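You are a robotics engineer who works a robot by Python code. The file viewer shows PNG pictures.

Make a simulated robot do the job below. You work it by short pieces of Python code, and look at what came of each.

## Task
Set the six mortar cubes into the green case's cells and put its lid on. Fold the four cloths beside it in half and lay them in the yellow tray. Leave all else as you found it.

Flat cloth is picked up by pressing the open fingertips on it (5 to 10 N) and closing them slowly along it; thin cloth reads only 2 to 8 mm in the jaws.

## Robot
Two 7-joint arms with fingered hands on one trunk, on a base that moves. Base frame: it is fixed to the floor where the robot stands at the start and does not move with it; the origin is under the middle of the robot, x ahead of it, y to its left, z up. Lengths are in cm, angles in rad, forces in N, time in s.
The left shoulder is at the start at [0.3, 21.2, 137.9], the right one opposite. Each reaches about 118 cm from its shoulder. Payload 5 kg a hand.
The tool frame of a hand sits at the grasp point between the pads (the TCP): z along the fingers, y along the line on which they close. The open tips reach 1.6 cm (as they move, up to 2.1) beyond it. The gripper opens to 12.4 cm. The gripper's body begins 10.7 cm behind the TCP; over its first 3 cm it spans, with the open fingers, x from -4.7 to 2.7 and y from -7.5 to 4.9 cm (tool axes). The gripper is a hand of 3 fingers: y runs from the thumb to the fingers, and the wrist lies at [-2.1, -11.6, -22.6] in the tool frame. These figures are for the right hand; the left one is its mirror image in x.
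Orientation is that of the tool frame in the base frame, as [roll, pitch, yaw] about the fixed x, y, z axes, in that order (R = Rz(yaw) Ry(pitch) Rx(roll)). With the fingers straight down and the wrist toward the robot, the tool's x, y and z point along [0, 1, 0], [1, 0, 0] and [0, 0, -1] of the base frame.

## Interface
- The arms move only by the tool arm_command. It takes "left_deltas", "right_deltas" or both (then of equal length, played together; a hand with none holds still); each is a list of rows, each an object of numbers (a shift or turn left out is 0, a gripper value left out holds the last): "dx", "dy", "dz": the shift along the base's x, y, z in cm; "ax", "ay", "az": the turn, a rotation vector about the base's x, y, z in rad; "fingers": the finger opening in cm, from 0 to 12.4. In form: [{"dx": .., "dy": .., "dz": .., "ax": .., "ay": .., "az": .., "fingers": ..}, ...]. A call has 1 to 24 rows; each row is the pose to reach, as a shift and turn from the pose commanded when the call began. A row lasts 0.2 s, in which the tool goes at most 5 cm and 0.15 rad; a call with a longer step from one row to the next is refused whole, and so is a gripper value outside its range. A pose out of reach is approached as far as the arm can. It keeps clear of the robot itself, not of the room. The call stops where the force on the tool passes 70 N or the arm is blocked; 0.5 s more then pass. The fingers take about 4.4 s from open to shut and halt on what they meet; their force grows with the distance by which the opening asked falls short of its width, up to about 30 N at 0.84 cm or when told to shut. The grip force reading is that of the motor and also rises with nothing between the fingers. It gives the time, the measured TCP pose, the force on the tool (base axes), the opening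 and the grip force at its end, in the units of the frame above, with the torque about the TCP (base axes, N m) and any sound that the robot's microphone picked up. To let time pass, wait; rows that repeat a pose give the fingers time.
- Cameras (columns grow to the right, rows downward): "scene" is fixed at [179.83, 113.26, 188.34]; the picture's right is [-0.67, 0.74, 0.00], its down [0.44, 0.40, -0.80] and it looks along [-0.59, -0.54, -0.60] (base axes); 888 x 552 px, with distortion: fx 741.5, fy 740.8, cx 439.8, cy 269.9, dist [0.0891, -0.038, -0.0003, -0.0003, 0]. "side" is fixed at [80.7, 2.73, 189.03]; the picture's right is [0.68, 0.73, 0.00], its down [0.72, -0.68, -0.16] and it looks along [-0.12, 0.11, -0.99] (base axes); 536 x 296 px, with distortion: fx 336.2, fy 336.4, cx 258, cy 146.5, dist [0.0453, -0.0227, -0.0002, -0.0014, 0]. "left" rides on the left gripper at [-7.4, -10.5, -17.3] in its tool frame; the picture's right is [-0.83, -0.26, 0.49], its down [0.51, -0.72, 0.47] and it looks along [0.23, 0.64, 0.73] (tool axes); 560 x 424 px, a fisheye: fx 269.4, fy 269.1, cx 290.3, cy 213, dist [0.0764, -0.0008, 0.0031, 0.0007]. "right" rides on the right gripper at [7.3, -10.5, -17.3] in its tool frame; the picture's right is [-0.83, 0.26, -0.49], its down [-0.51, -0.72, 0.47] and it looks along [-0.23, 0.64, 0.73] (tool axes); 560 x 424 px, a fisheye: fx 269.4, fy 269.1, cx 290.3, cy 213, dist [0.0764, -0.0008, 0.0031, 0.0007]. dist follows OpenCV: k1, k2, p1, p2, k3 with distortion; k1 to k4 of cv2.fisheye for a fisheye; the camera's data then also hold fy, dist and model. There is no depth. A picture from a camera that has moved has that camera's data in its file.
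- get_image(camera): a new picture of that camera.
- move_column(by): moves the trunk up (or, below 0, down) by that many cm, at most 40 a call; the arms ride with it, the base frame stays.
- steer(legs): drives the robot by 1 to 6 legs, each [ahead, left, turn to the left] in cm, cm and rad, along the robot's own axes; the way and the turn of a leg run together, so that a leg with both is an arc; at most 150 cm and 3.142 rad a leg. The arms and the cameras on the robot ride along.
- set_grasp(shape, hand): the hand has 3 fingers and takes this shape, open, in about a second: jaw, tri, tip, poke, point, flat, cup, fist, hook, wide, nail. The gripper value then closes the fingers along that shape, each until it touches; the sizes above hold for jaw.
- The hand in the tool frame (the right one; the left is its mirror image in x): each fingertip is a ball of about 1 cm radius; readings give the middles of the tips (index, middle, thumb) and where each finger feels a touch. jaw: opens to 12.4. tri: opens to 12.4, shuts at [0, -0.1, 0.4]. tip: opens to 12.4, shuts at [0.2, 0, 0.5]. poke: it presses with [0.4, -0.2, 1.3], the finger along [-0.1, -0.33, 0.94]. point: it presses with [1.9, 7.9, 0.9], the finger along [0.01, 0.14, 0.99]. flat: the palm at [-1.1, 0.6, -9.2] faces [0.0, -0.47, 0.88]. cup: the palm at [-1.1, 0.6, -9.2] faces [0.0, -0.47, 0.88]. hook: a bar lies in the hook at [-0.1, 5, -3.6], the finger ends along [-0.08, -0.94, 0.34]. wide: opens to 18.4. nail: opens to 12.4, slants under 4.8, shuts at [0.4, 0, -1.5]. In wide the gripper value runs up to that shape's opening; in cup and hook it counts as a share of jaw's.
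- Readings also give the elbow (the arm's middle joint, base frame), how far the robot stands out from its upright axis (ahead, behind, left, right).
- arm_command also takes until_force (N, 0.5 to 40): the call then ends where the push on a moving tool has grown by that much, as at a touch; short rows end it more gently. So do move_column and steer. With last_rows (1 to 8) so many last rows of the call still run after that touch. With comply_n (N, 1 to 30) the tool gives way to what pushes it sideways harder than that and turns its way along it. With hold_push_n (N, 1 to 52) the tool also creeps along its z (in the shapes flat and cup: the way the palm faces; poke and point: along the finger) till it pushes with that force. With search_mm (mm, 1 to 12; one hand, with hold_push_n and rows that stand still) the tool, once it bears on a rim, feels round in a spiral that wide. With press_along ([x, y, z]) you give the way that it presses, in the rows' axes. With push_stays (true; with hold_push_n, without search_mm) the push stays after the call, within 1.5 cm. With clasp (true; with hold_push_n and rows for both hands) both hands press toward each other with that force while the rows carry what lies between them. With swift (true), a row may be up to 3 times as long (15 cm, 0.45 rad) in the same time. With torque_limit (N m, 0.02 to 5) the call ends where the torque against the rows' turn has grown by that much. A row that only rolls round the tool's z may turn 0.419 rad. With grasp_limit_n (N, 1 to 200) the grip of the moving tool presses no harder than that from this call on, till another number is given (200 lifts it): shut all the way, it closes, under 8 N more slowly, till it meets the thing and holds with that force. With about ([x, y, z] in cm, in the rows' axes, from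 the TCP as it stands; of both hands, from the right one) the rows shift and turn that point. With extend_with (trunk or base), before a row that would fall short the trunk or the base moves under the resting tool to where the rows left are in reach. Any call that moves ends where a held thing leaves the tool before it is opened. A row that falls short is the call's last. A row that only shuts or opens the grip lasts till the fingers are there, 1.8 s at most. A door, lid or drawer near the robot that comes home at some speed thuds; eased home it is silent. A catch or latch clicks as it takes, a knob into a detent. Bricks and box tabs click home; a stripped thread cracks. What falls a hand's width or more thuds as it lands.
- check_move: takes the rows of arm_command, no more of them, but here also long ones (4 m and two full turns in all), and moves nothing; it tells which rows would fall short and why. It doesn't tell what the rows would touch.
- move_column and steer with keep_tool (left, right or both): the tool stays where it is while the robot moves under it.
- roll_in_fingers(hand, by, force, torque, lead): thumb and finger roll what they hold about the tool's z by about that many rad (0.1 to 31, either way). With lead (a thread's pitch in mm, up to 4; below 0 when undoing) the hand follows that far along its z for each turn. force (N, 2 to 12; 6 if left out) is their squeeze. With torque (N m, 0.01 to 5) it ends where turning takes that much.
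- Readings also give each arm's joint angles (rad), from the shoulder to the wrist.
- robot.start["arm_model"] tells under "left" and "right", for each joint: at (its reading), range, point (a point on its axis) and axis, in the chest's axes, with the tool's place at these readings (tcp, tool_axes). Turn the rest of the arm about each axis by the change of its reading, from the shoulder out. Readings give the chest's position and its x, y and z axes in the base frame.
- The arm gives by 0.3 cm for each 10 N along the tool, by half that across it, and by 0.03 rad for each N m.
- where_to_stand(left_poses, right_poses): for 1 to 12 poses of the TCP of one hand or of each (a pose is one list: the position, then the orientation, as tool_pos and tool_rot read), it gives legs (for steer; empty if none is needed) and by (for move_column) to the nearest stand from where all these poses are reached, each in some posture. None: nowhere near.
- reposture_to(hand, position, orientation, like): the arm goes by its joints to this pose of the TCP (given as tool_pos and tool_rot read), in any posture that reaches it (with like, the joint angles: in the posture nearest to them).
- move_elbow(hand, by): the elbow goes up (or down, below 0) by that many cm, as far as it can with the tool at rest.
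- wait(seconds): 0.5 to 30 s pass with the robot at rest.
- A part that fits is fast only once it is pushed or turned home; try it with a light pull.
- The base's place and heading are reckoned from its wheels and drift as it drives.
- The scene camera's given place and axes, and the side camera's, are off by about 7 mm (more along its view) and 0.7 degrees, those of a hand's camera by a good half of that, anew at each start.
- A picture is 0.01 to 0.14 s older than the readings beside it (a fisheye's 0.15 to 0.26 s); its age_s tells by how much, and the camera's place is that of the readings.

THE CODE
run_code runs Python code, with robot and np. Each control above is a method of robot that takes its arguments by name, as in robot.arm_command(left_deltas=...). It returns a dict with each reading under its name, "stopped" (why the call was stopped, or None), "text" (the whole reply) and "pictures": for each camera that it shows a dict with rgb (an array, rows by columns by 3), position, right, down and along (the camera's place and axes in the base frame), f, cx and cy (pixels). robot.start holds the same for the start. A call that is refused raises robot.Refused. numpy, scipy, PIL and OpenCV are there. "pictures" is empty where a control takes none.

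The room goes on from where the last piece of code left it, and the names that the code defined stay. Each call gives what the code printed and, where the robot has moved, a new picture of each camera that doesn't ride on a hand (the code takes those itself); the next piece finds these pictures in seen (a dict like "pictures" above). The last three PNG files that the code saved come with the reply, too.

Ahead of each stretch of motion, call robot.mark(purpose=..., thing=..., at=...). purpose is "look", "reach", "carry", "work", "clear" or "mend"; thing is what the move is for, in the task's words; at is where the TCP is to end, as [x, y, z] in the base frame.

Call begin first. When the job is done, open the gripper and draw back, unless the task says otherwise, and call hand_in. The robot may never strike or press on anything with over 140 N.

Request:
begin()

```text
The code runs in /workdir/runs/start0.
t: 0.0
left_tool_pos: [72.38, 35.19, 101.27]
left_tool_rot: [3.14, -0.002, 1.573]
left_contact_force: [0.0, 0.0, 0.0]
left_moment: [0.0, 0.0, 0.0]
left_width: 12.35
left_finger_force: 0.1
left_shape: jaw
left_fingertips: [[-0.87, 7.08, 0.43], [1.62, 7.12, 0.44], [-0.07, -7.2, 0.17]]
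left_joint angles: [0.586, 0.443, -0.054, 1.763, 0.422, -1.543, 0.131]
left_elbow: [23.09, 41.51, 100.91]
right_tool_pos: [46.36, -21.42, 99.67]
right_tool_rot: [3.138, 0.003, 1.571]
right_contact_force: [0.0, 0.0, 0.0]
right_moment: [0.0, 0.0, 0.0]
right_width: 12.37
right_finger_force: 0.1
right_shape: jaw
right_fingertips: [[0.93, 7.1, 0.38], [-1.6, 7.23, 0.46], [0.01, -7.19, 0.16]]
right_joint angles: [0.133, -0.093, 0.112, 2.456, -0.01, -1.815, -0.148]
right_elbow: [4.61, -17.1, 90.29]
trunk travel left (down, up): [-56.3, 0.0]
robot x, y, heading: [-0.04, -0.09, -0.003]
stands out: [82.0, 26.0, 49.0, 30.0]
chest position: [-1.68, 0.01, 138.14]
chest axes: [[0.9931, 0.0, -0.1172], [0.0, 1.0, 0.0], [0.1172, 0.0, 0.9931]]
at 0 s; pictures: scene, side
```

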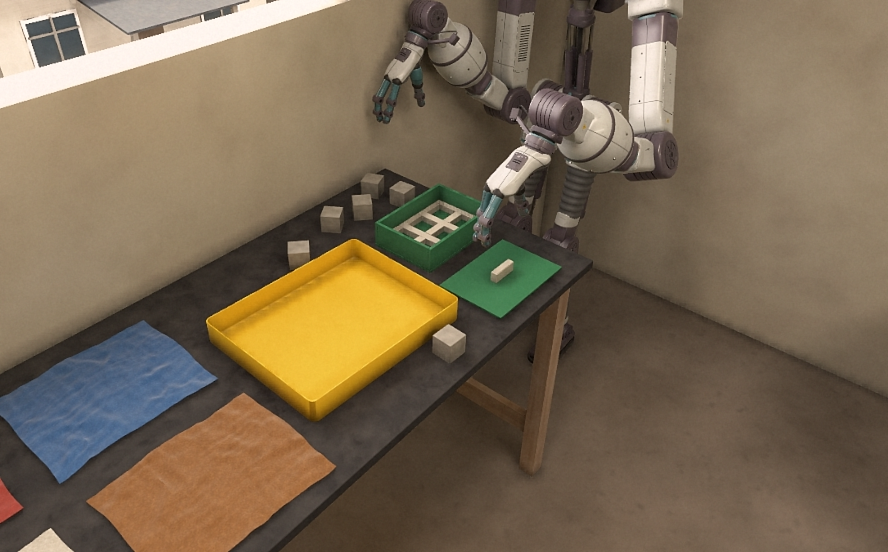

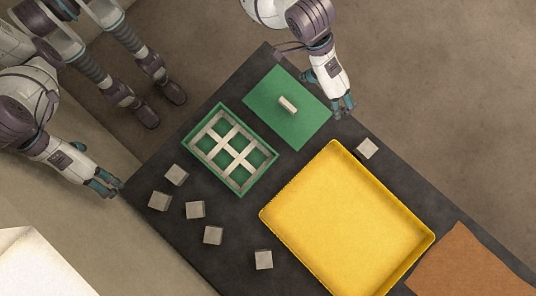

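```python
import cv2, pickle, os
from PIL import Image
print(robot.start.keys())
for k,v in robot.start['pictures'].items():
    print(k, {a:b for a,b in v.items() if a!='rgb'})
print(robot.start['arm_model'])
def save(p,name,scale=1,crop=None):
    im=p['rgb'] if isinstance(p,dict) else p
    if crop: im=im[crop[1]:crop[3],crop[0]:crop[2]]
    im=cv2.resize(np.ascontiguousarray(im),None,fx=scale,fy=scale,interpolation=cv2.INTER_CUBIC)
    Image.fromarray(im).save(name)
S0=robot.start['pictures']
L=robot.get_image('left'); R=robot.get_image('right')
print(L.keys())
print({a:b for a,b in L['pictures']['left'].items() if a!='rgb'})
save(S0['side'],'side.png',3)
save(L['pictures']['left'],'l.png',2)
save(R['pictures']['right'],'r.png',2)
print(os.getcwd())
```

```text
dict_keys(['stopped', 'text', 't', 'left_tool_pos', 'left_tool_rot', 'left_contact_force', 'left_moment', 'left_width', 'left_finger_force', 'left_shape', 'left_fingertips', 'left_joint angles', 'left_elbow', 'right_tool_pos', 'right_tool_rot', 'right_contact_force', 'right_moment', 'right_width', 'right_finger_force', 'right_shape', 'right_fingertips', 'right_joint angles', 'right_elbow', 'trunk travel left (down, up)', 'robot x, y, heading', 'stands out', 'chest position', 'chest axes', 'pictures', 'arm_model'])
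scene {'position': array([179.83, 113.26, 188.34]), 'right': array([-0.6741,  0.7386,  0.    ]), 'down': array([ 0.4431,  0.4044, -0.8001]), 'along': array([-0.591 , -0.5394, -0.5999]), 'f': 741.5, 'cx': 439.8, 'cy': 269.9, 'fy': 740.8, 'dist': array([ 0.0891, -0.038 , -0.0003, -0.0003,  0.    ]), 'model': 'radial', 'age_s': 0.022}
right {'position': array([ 35.8 , -14.02, 116.89]), 'right': array([ 0.26  , -0.8289,  0.4953]), 'down': array([-0.7193, -0.5085, -0.4733]), 'along': array([ 0.6442, -0.2332, -0.7284]), 'f': 269.4, 'cx': 290.3, 'cy': 213.0, 'fy': 269.1, 'dist': array([ 0.0764, -0.0008,  0.0031,  0.0007]), 'model': 'fisheye', 'age_s': 0.242}
left {'position': array([ 61.86,  27.69, 118.46]), 'right': array([-0.2589, -0.8297, -0.4944]), 'down': array([-0.7212,  0.5065, -0.4724]), 'along': array([ 0.6425,  0.2343, -0.7296]), 'f': 269.4, 'cx': 290.3, 'cy': 213.0, 'fy': 269.1, 'dist': array([ 0.0764, -0.0008,  0.0031,  0.0007]), 'model': 'fisheye', 'age_s': 0.212}
side {'position': array([ 80.7 ,   2.73, 189.03]), 'right': array([0.6845, 0.729 , 0.    ]), 'down': array([ 0.7192, -0.6754, -0.1633]), 'along': array([-0.119 ,  0.1118, -0.9866]), 'f': 336.2, 'cx': 258.0, 'cy': 146.5, 'fy': 336.4, 'dist': array([ 0.0453, -0.0227, -0.0002, -0.0014,  0.    ]), 'model': 'radial', 'age_s': 0.032}
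{'left': {'at': [0.58626, 0.44331, -0.05411, 1.76278, 0.42237, -1.54339, 0.13107], 'range': [[-1.15192, 2.96706], [-0.40143, 2.56563], [-2.56563, 2.56563], [0.03491, 2.51327], [-2.86234, 2.86234], [-2.00713, 2.00713], [-3.00197, 3.00197]], 'point': [[2.0, 12.79, 0.0], [2.0, 21.17, 0.0], [9.17, 27.33, -10.8], [28.94, 41.52, -34.09], [41.65, 41.16, -26.95], [63.68, 37.27, -6.92], [67.49, 37.28, -10.89]], 'axis': [[0.0, -1.0, 0.0], [0.833, 0.0, 0.5532], [-0.4997, -0.429, 0.7525], [0.1919, -0.902, -0.3867], [-0.7337, 0.1298, -0.6669], [-0.0921, -0.9915, -0.0917], [-0.693, -0.0024, 0.721]], 'slides': [False, False, False, False, False, False, False], 'tcp': [77.88, 35.19, -27.93], 'tool_axes': [[-0.0021, 1.0, 0.0012], [0.9928, 0.002, 0.1195], [0.1195, 0.0015, -0.9928]]}, 'right': {'at': [0.13247, -0.09268, 0.11118, 2.45533, -0.01047, -1.81444, -0.14888], 'range': [[-1.15192, 2.96706], [-0.40143, 2.56563], [-2.56563, 2.56563], [0.03491, 2.51327], [-2.86234, 2.86234], [-2.00713, 2.00713], [-3.00197, 3.00197]], 'point': [[2.0, -12.8, 0.0], [2.0, -21.17, 0.0], [3.89, -19.84, -14.17], [11.84, -17.14, -46.78], [22.27, -19.24, -36.82], [37.99, -23.49, -11.58], [41.8, -23.5, -15.54]], 'axis': [[0.0, -1.0, 0.0], [-0.9912, 0.0, -0.1322], [0.1316, 0.0926, -0.987], [-0.0978, -0.9896, -0.1059], [0.5233, -0.1416, 0.8403], [-0.1067, -0.9892, -0.1003], [0.6943, -0.0019, -0.7197]], 'slides': [False, False, False, False, False, False, False], 'tcp': [52.22, -21.41, -32.57], 'tool_axes': [[-0.0001, 1.0, -0.0027], [0.9926, 0.0004, 0.1213], [0.1213, -0.0027, -0.9926]]}}
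Traceback (most recent call last):
  File "code1", line 14, in <module>
    L=robot.get_image('left'); R=robot.get_image('right')
TypeError: Robot.__getattr__.<locals>.call() takes 0 positional arguments but 1 was given
at 0 s; pictures: none, as the robot has not moved
```

```python
save(S0['side'],'side.png',3)
save(S0['left'],'l.png',2)
save(S0['right'],'r.png',2)
print(os.getcwd())
```

```text
/workdir/runs/start0
at 0 s; pictures: side.png, l.png, r.png
```

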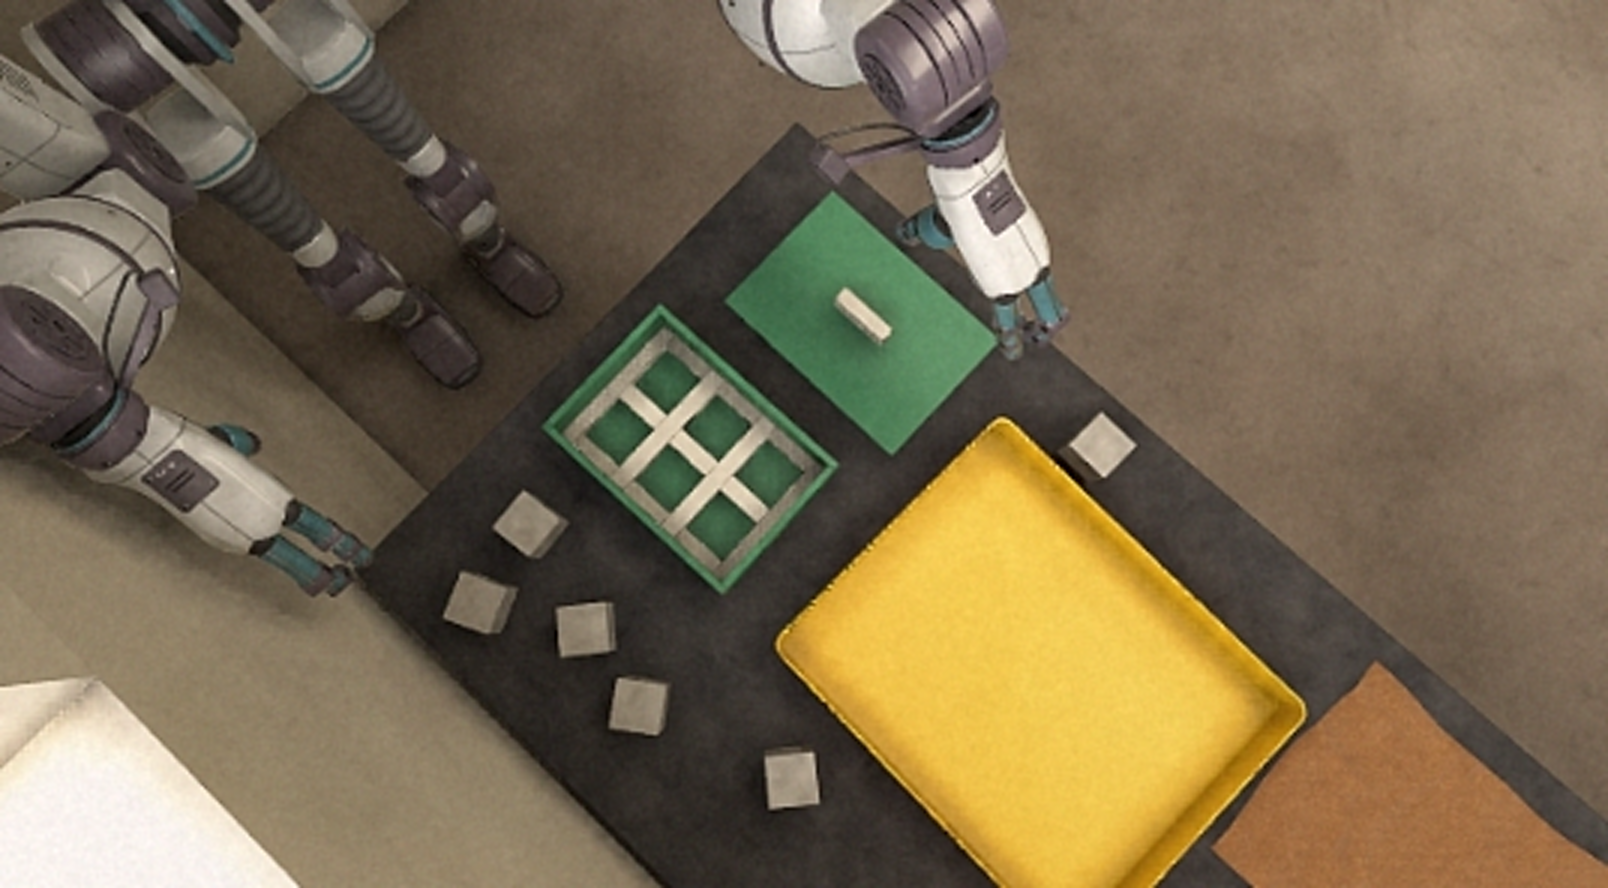

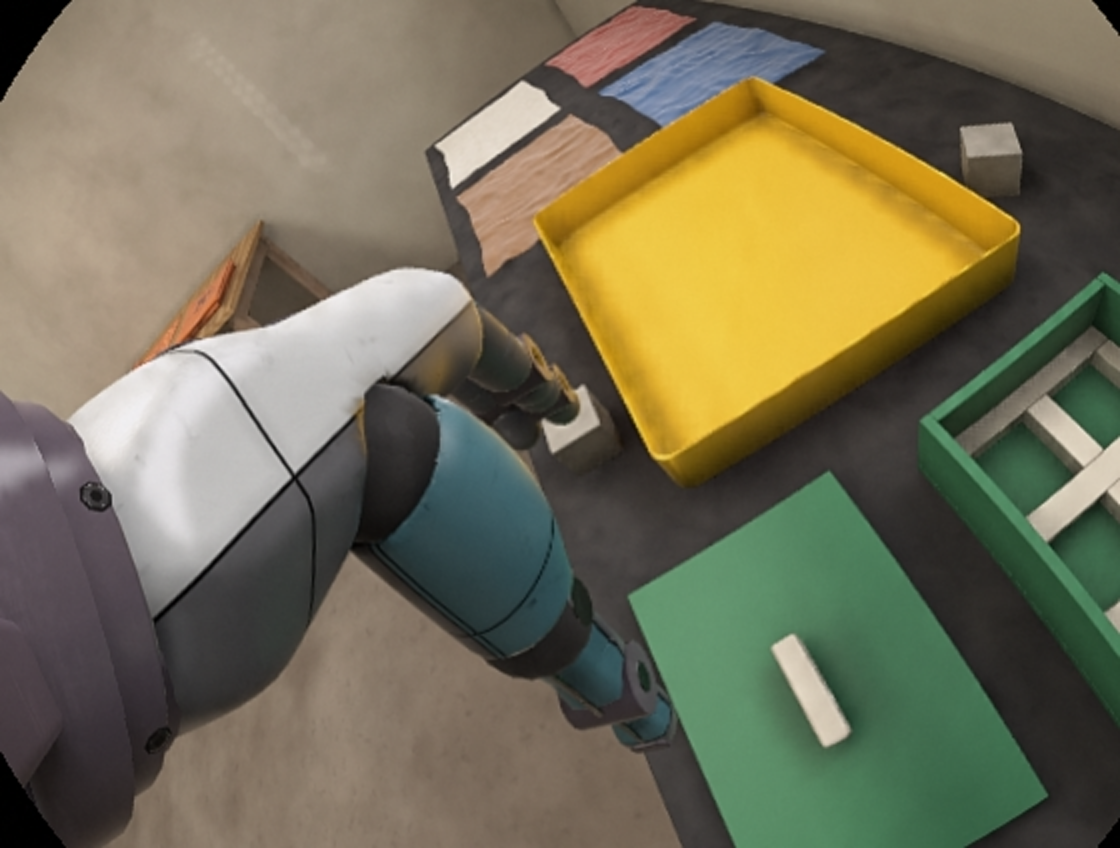

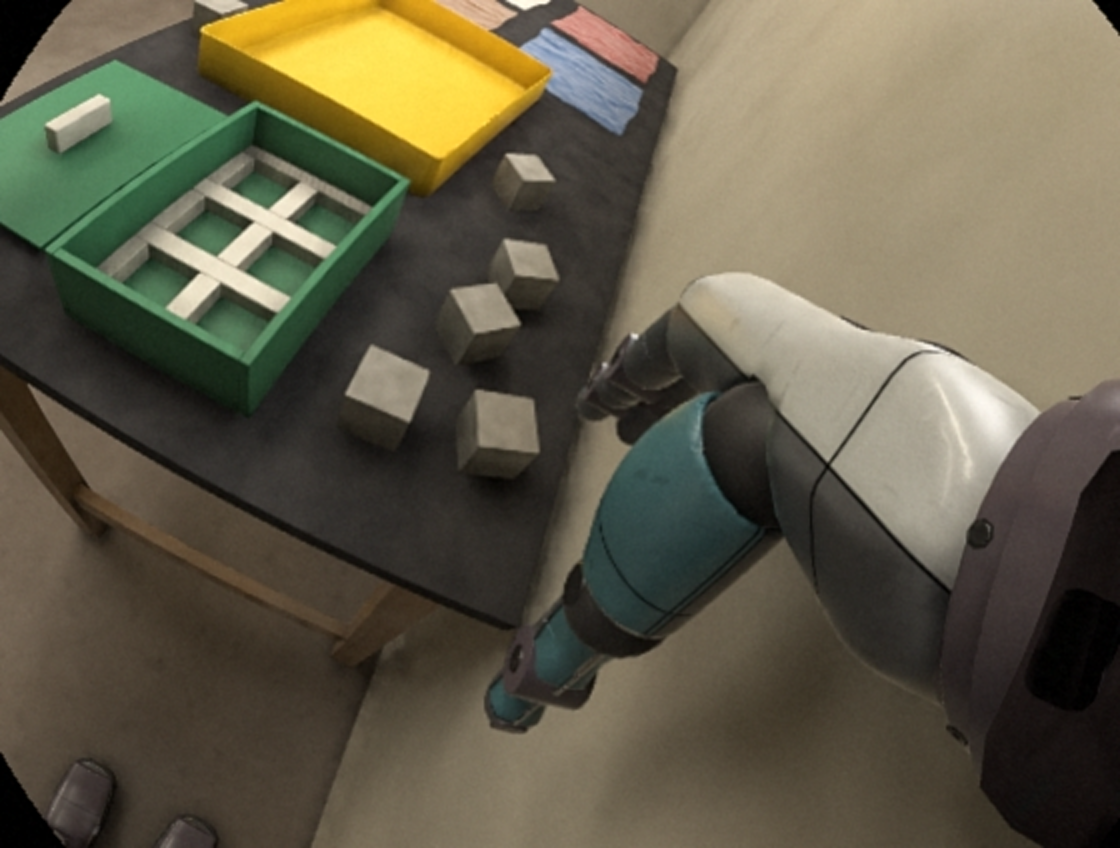

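```python
from scipy.spatial.transform import Rotation as Rot
from scipy.optimize import least_squares
from PIL import ImageDraw
np.set_printoptions(precision=2,suppress=True,linewidth=160)
def camR(p):
    M=np.array([p['right'],p['down'],p['along']],float)
    u,s,vt=np.linalg.svd(M); return u@vt
def Kmat(p): return np.array([[p['f'],0,p['cx']],[0,p.get('fy',p['f']),p['cy']],[0,0,1.]])
def proj(p,X):
    X=np.atleast_2d(np.array(X,float)); c=(X-p['position'])@camR(p).T
    d=p['dist']
    if p['model']=='fisheye':
        r=np.hypot(c[:,0],c[:,1]); th=np.arctan2(r,c[:,2])
        td=th*(1+d[0]*th**2+d[1]*th**4+d[2]*th**6+d[3]*th**8)
        s=td/np.maximum(r,1e-9); x=c[:,0]*s; y=c[:,1]*s
    else:
        a=c[:,0]/c[:,2]; b=c[:,1]/c[:,2]; r2=a*a+b*b
        k=1+d[0]*r2+d[1]*r2**2+d[4]*r2**3
        x=a*k+2*d[2]*a*b+d[3]*(r2+2*a*a); y=b*k+d[2]*(r2+2*b*b)+2*d[3]*a*b
    return np.c_[p['f']*x+p['cx'],p['fy']*y+p['cy']]
def ray(p,uv):
    uv=np.atleast_2d(np.array(uv,float)); d=p['dist']
    if p['model']=='fisheye':
        x=(uv[:,0]-p['cx'])/p['f']; y=(uv[:,1]-p['cy'])/p['fy']; td=np.hypot(x,y); th=td.copy()
        for i in range(30): th=td/(1+d[0]*th**2+d[1]*th**4+d[2]*th**6+d[3]*th**8)
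        s=np.sin(th)/np.maximum(td,1e-9); c=np.c_[x*s,y*s,np.cos(th)]
    else:
        n=cv2.undistortPoints(uv.reshape(-1,1,2),Kmat(p),np.array(d,float)).reshape(-1,2)
        c=np.c_[n,np.ones(len(n))]; c/=np.linalg.norm(c,axis=1)[:,None]
    return c@camR(p)
def onz(p,uv,z):
    r=ray(p,uv); t=(z-p['position'][2])/r[:,2]; return p['position']+r*t[:,None]
def tri(obs):
    A=np.zeros((3,3));b=np.zeros(3)
    for p,uv in obs:
        r=ray(p,uv)[0]; M=np.eye(3)-np.outer(r,r); A+=M; b+=M@p['position']
    X=np.linalg.solve(A,b)
    return X,[np.round(proj(p,X)[0]-uv,1) for p,uv in obs]
def crop(p,box,scale,name,pts=None,lines=None,step=20,gamma=1.0):
    im=p['rgb'][box[1]:box[3],box[0]:box[2]]
    im=cv2.resize(np.ascontiguousarray(im),None,fx=scale,fy=scale,interpolation=cv2.INTER_CUBIC)
    if gamma!=1: im=(255*(im/255.)**gamma).astype(np.uint8)
    I=Image.fromarray(im); D=ImageDraw.Draw(I)
    f=lambda u,v:((u-box[0]+.5)*scale-.5,(v-box[1]+.5)*scale-.5)
    if step:
        for u in range((box[0]//step+1)*step,box[2],step):
            x,_=f(u,0); D.line([x,0,x,8],fill=(0,255,255)); D.text((x+2,8),str(u),fill=(0,255,255))
        for v in range((box[1]//step+1)*step,box[3],step):
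            _,y=f(0,v); D.line([0,y,8,y],fill=(0,255,255)); D.text((10,y-5),str(v),fill=(0,255,255))
    if pts is not None:
        for u,v in pts:
            x,y=f(u,v); D.ellipse([x-2,y-2,x+2,y+2],outline=(255,0,0))
    if lines is not None:
        for l in lines: D.line([f(u,v) for u,v in l],fill=(255,0,255))
    I.save(name)
crop(S0['scene'],(270,150,600,380),5,'a.png')
crop(S0['side'],(110,30,400,290),5,'b.png')
crop(S0['right'],(0,0,350,260),4,'c.png')
```

```text
at 0 s; pictures: a.png, b.png, c.png
```

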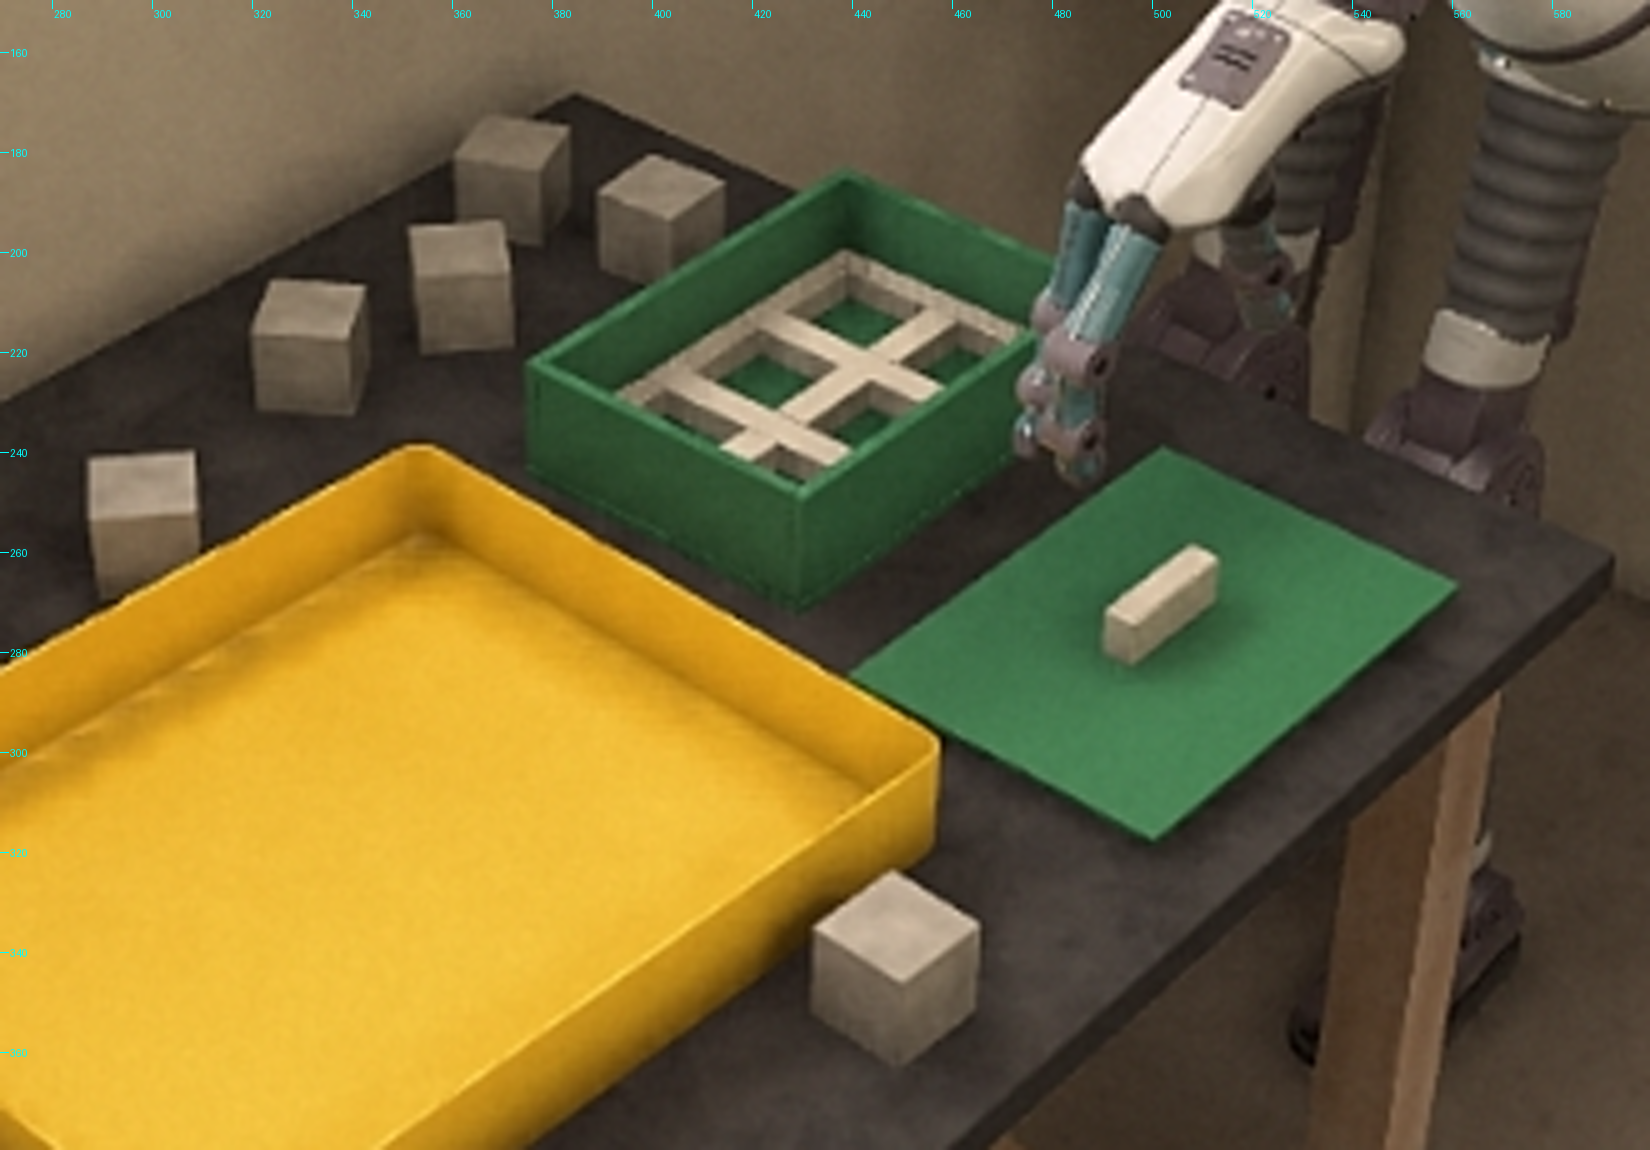

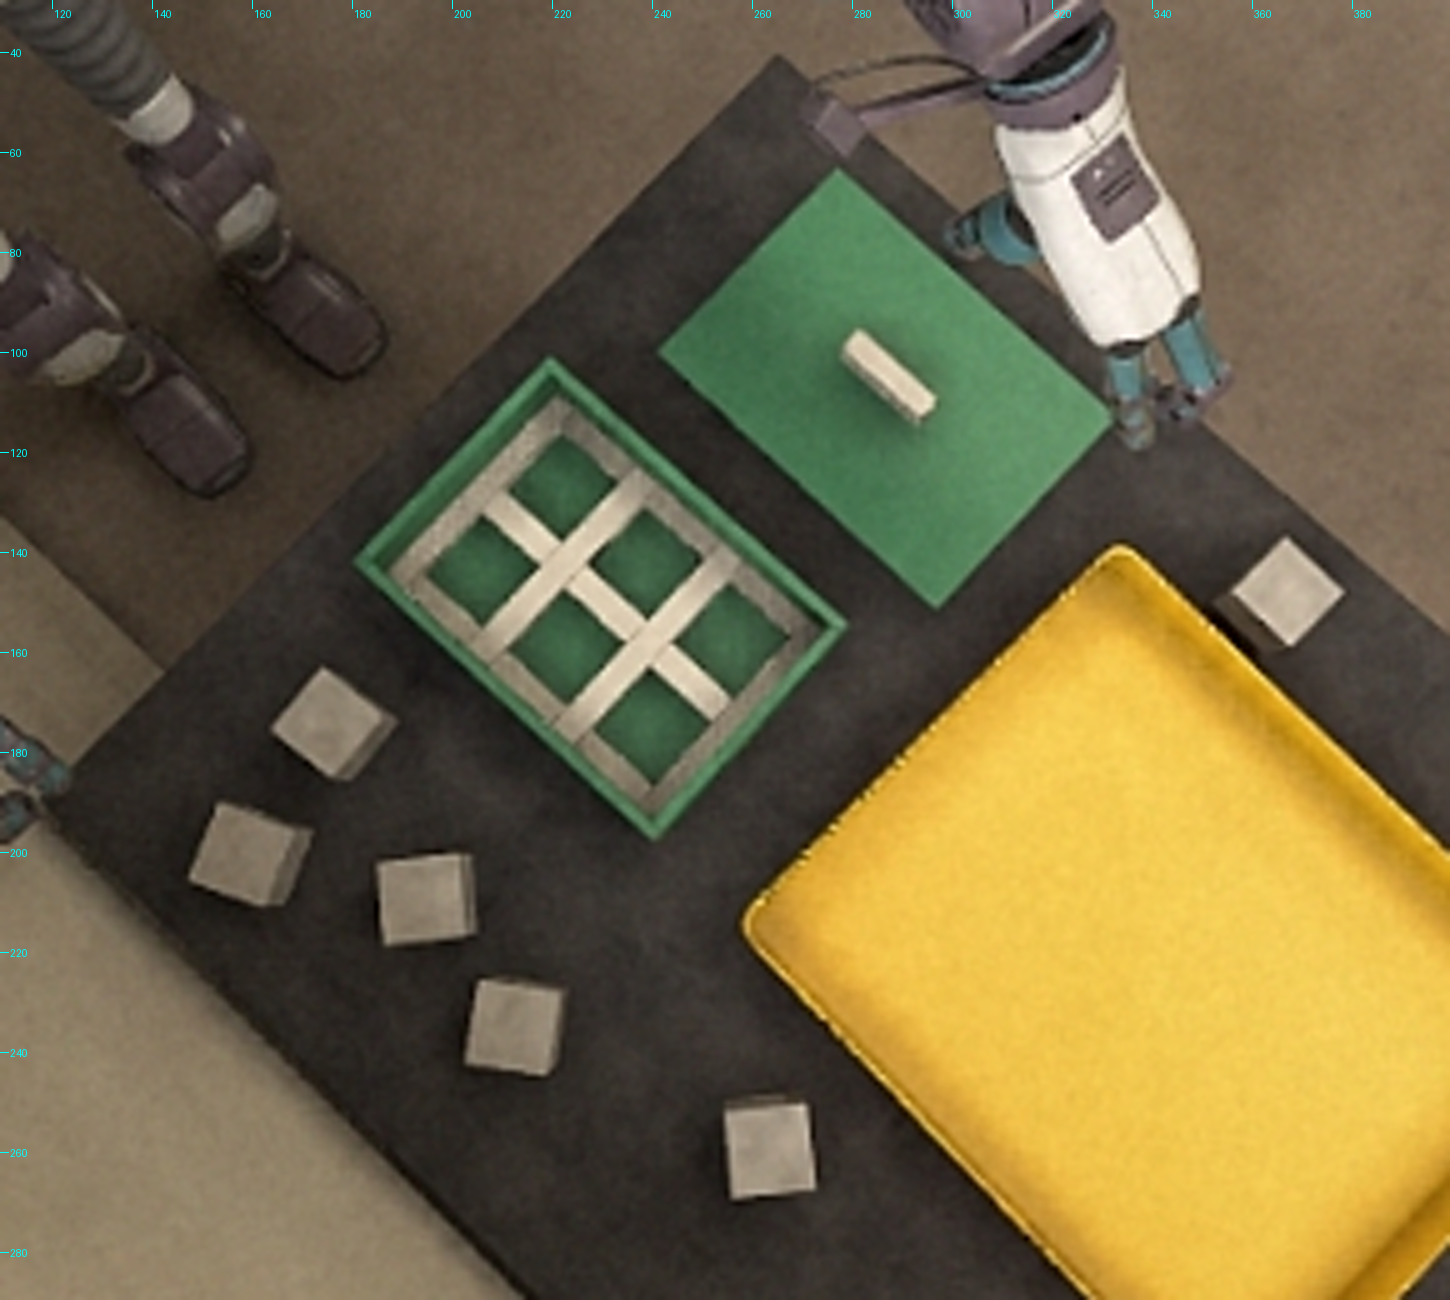

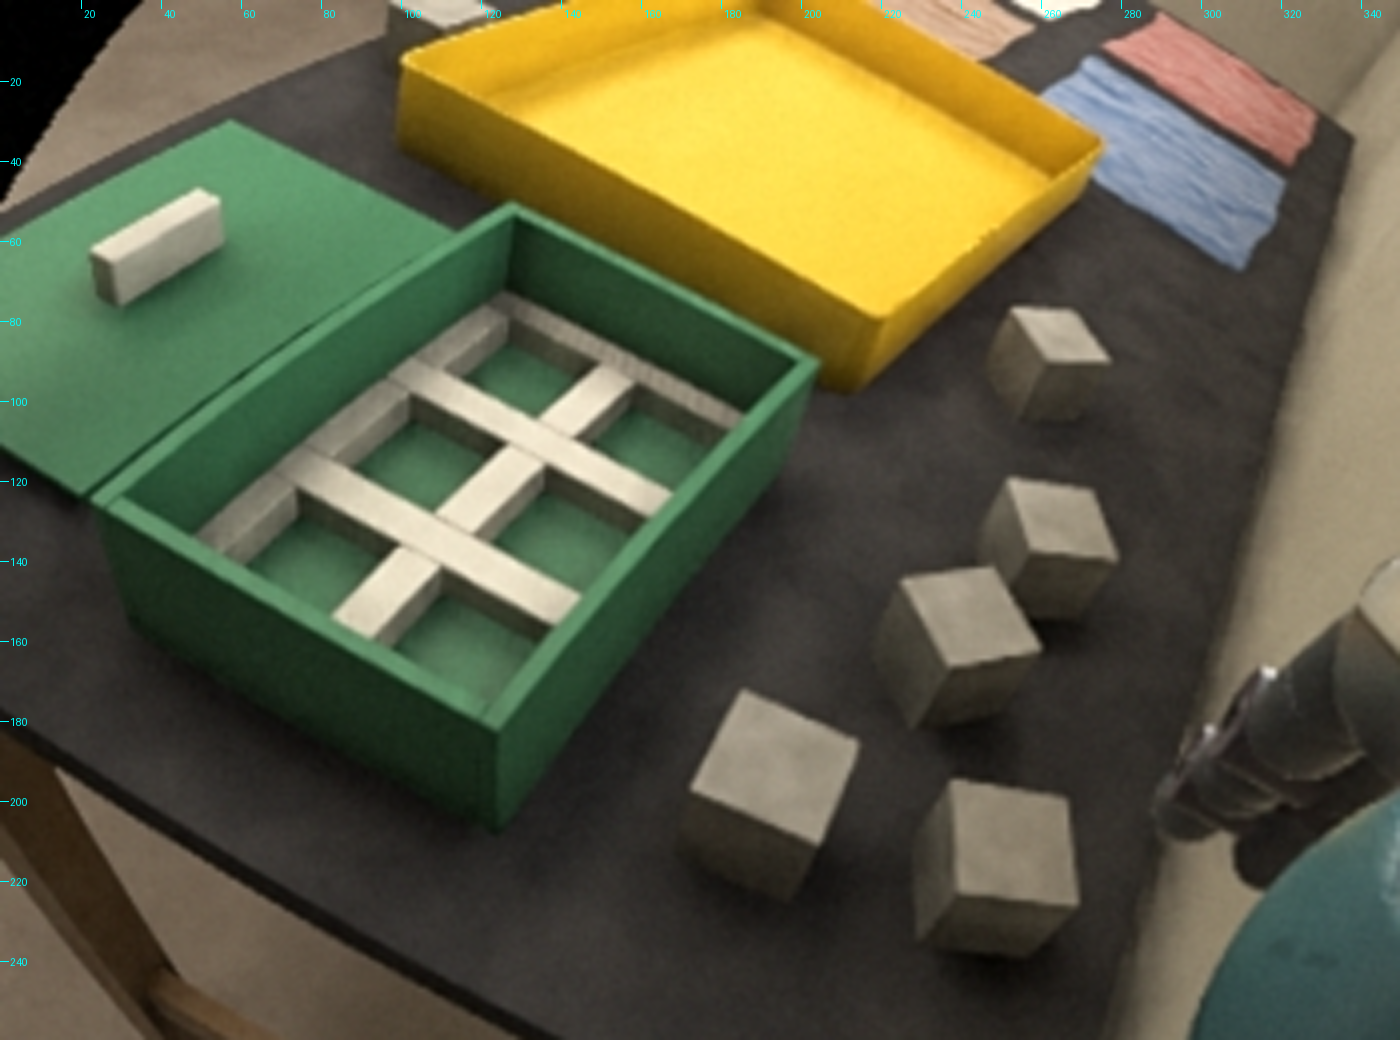

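```python
crop(S0['left'],(250,100,560,424),4,'a.png')
crop(S0['left'],(190,0,540,200),4,'b.png')
crop(S0['scene'],(0,290,480,552),3,'c.png')
```

```text
at 0 s; pictures: a.png, b.png, c.png
```

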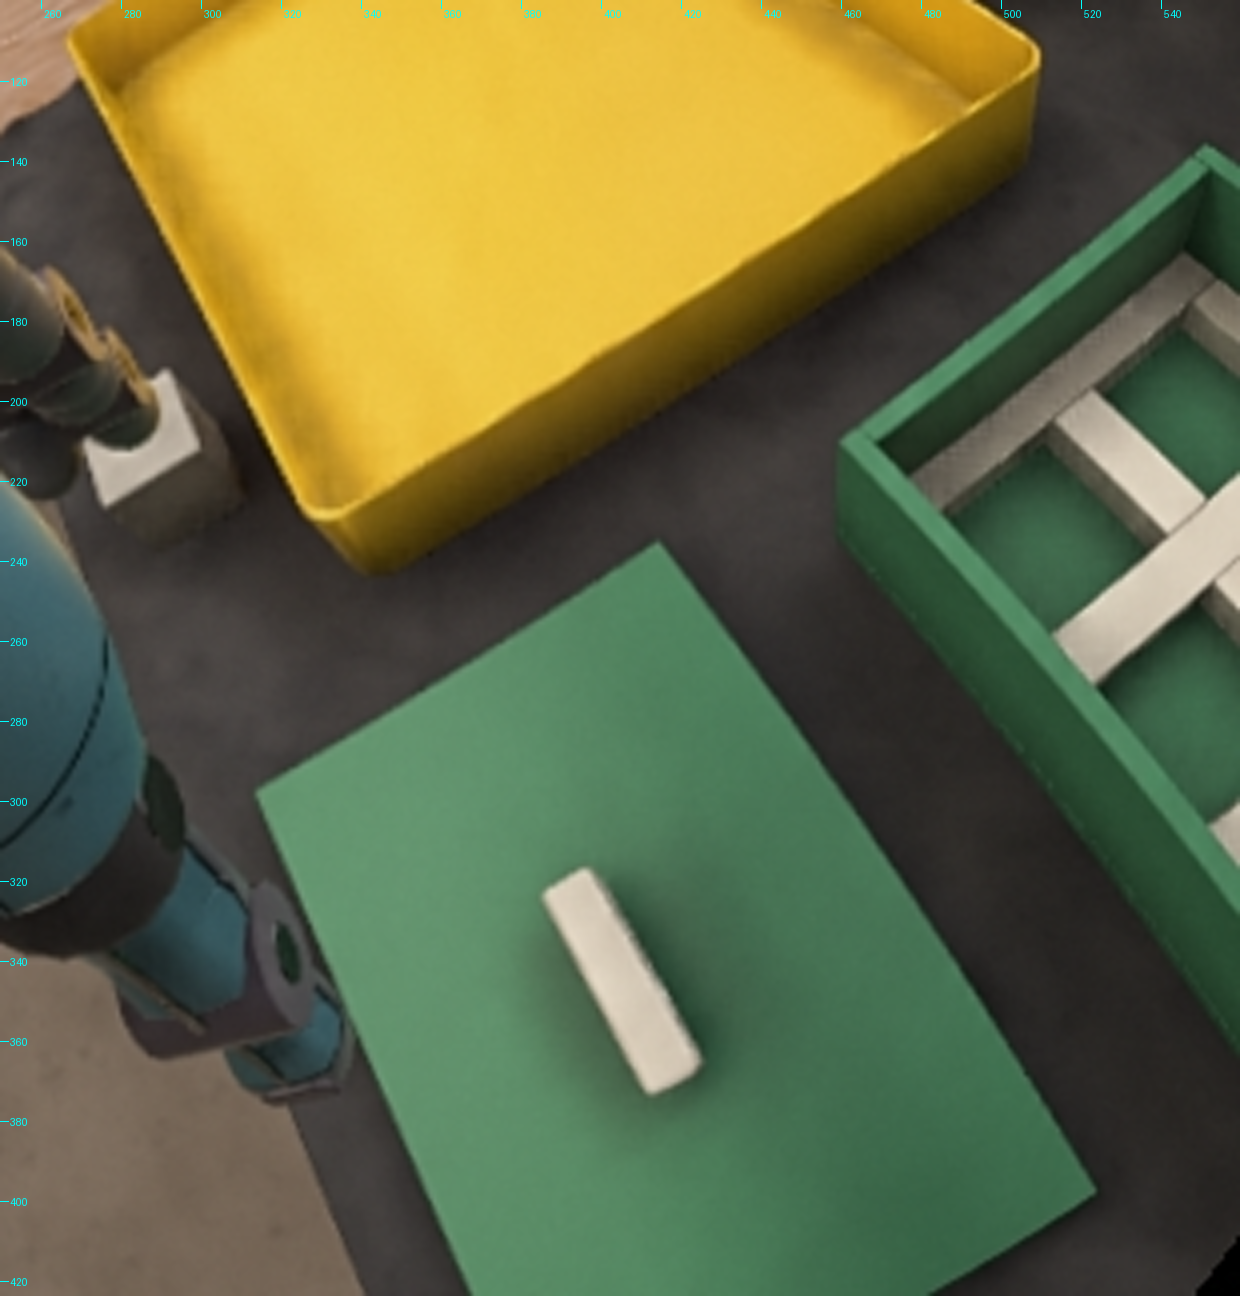

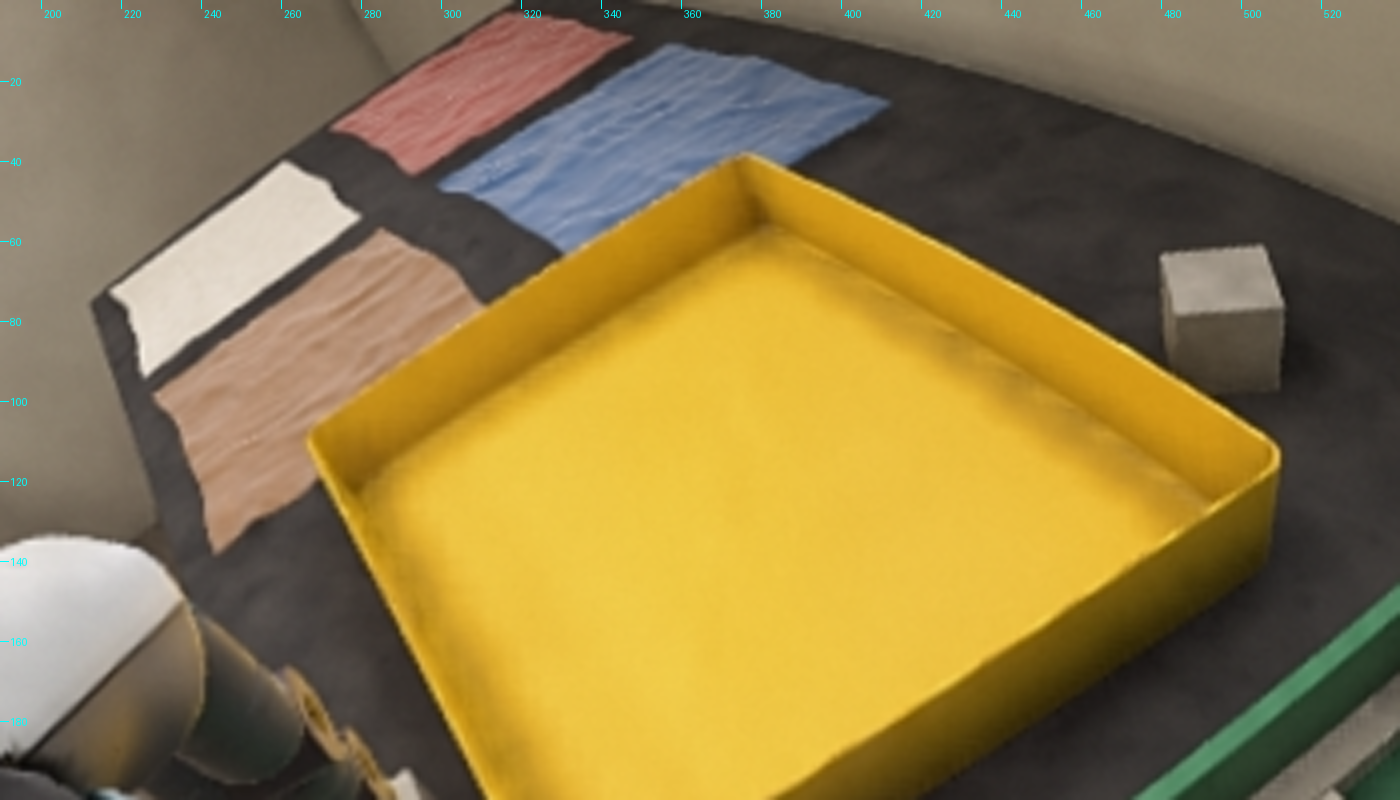

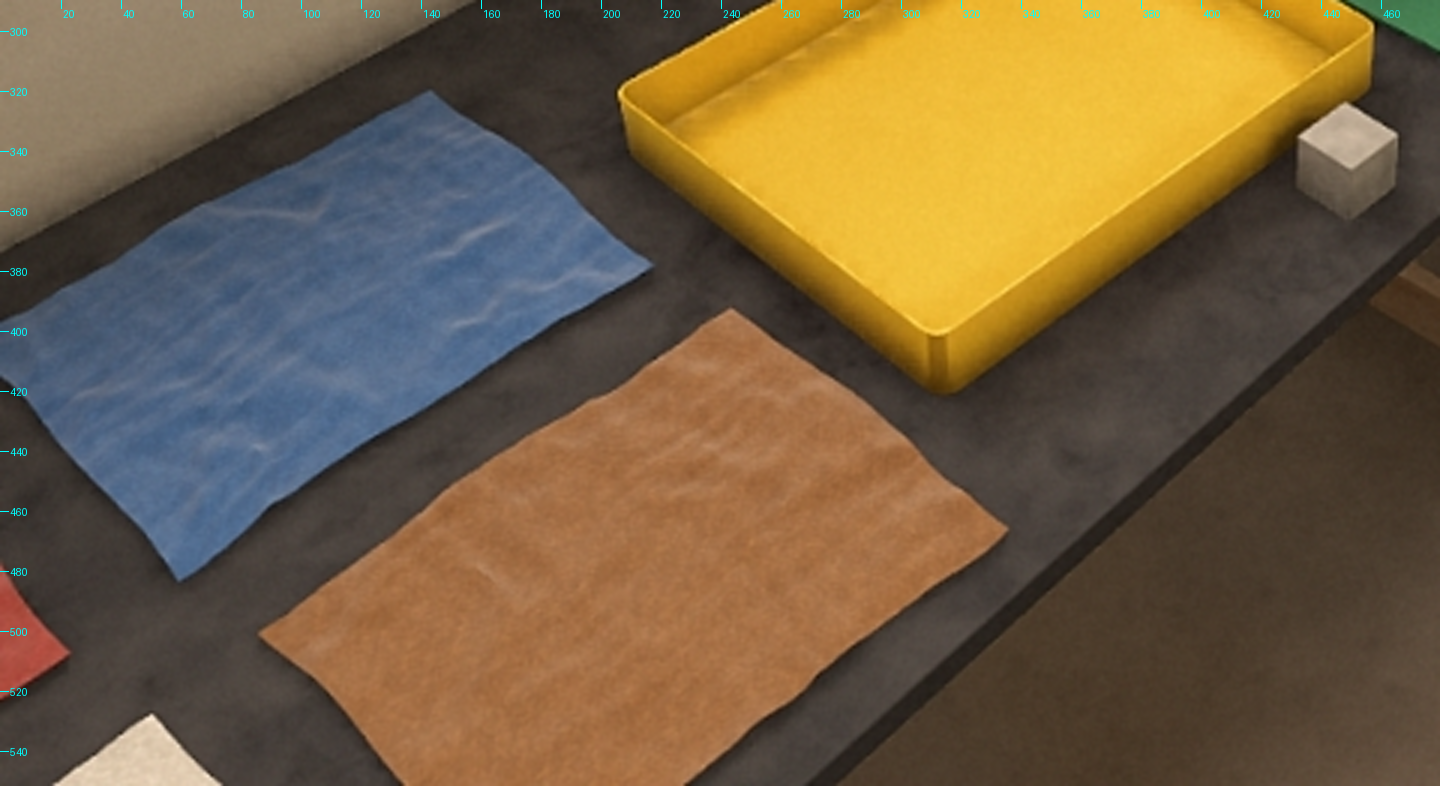

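```python
def cv(box,s): return lambda *pts: [np.array([(x+.5)/s-.5+box[0],(y+.5)/s-.5+box[1]]) for x,y in pts]
sc=cv((270,150),5); sd=cv((110,30),5); rt=cv((0,0),4); lf=cv((250,100),4); lf2=cv((190,0),4); sc2=cv((0,290),3)
print(tri([(S0['scene'],sc((802,501))[0]),(S0['side'],sd((849,625))[0]),(S0['right'],rt((511,201))[0]),(S0['left'],lf((838,443))[0])]))
print(tri([(S0['scene'],sc((845,168))[0]),(S0['side'],sd((354,562))[0]),(S0['right'],rt((497,732))[0])]))
print(tri([(S0['scene'],sc((1154,840))[0]),(S0['side'],sd((1115,418))[0]),(S0['right'],rt((231,120))[0]),(S0['left'],lf((255,793))[0])]))
print(tri([(S0['scene'],sc((1164,447))[0]),(S0['side'],sd((657,351))[0]),(S0['left'],lf((1097,1191))[0])]))
print(tri([(S0['scene'],sc((1614,557))[0]),(S0['side'],sd((778,54))[0])]))
print(tri([(S0['scene'],sc2((730,308))[0]),(S0['side'],np.array([404.0,283.0]))]))
print(tri([(S0['scene'],sc2((1008,529))[0]),(S0['side'],np.array([458.7,220.0])),(S0['left'],lf2((215,555))[0])]))
```

```text
(array([75.51, 16.78, 87.33]), [array([5.8, 1.3]), array([0.5, 3. ]), array([ 0.4, -1.3]), array([ 4.8, -2.9])])
(array([51.89, -2.64, 88.  ]), [array([ 3.6, -0.3]), array([-0.2,  2.5]), array([ 1.6, -0.6])])
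(array([77.37, 39.83, 81.47]), [array([ 6.4, -0.7]), array([0.8, 3.2]), array([-1.2, -1.1]), array([ 4.6, -3. ])])
(array([53.46, 21.01, 81.79]), [array([ 4.6, -0.8]), array([0.9, 3. ]), array([ 3.5, -1.2])])
(array([43.21, 41.42, 79.81]), [array([ 4.8, -2.2]), array([0.1, 3.9])])
(array([129.23,  17.47,  81.96]), [array([8.5, 0.6]), array([1.2, 5.8])])
(array([128.29,  44.19,  81.19]), [array([12. ,  1.5]), array([2.1, 3.6]), array([ 2.7, -3.2])])
at 0 s; pictures: none, as the robot has not moved
```

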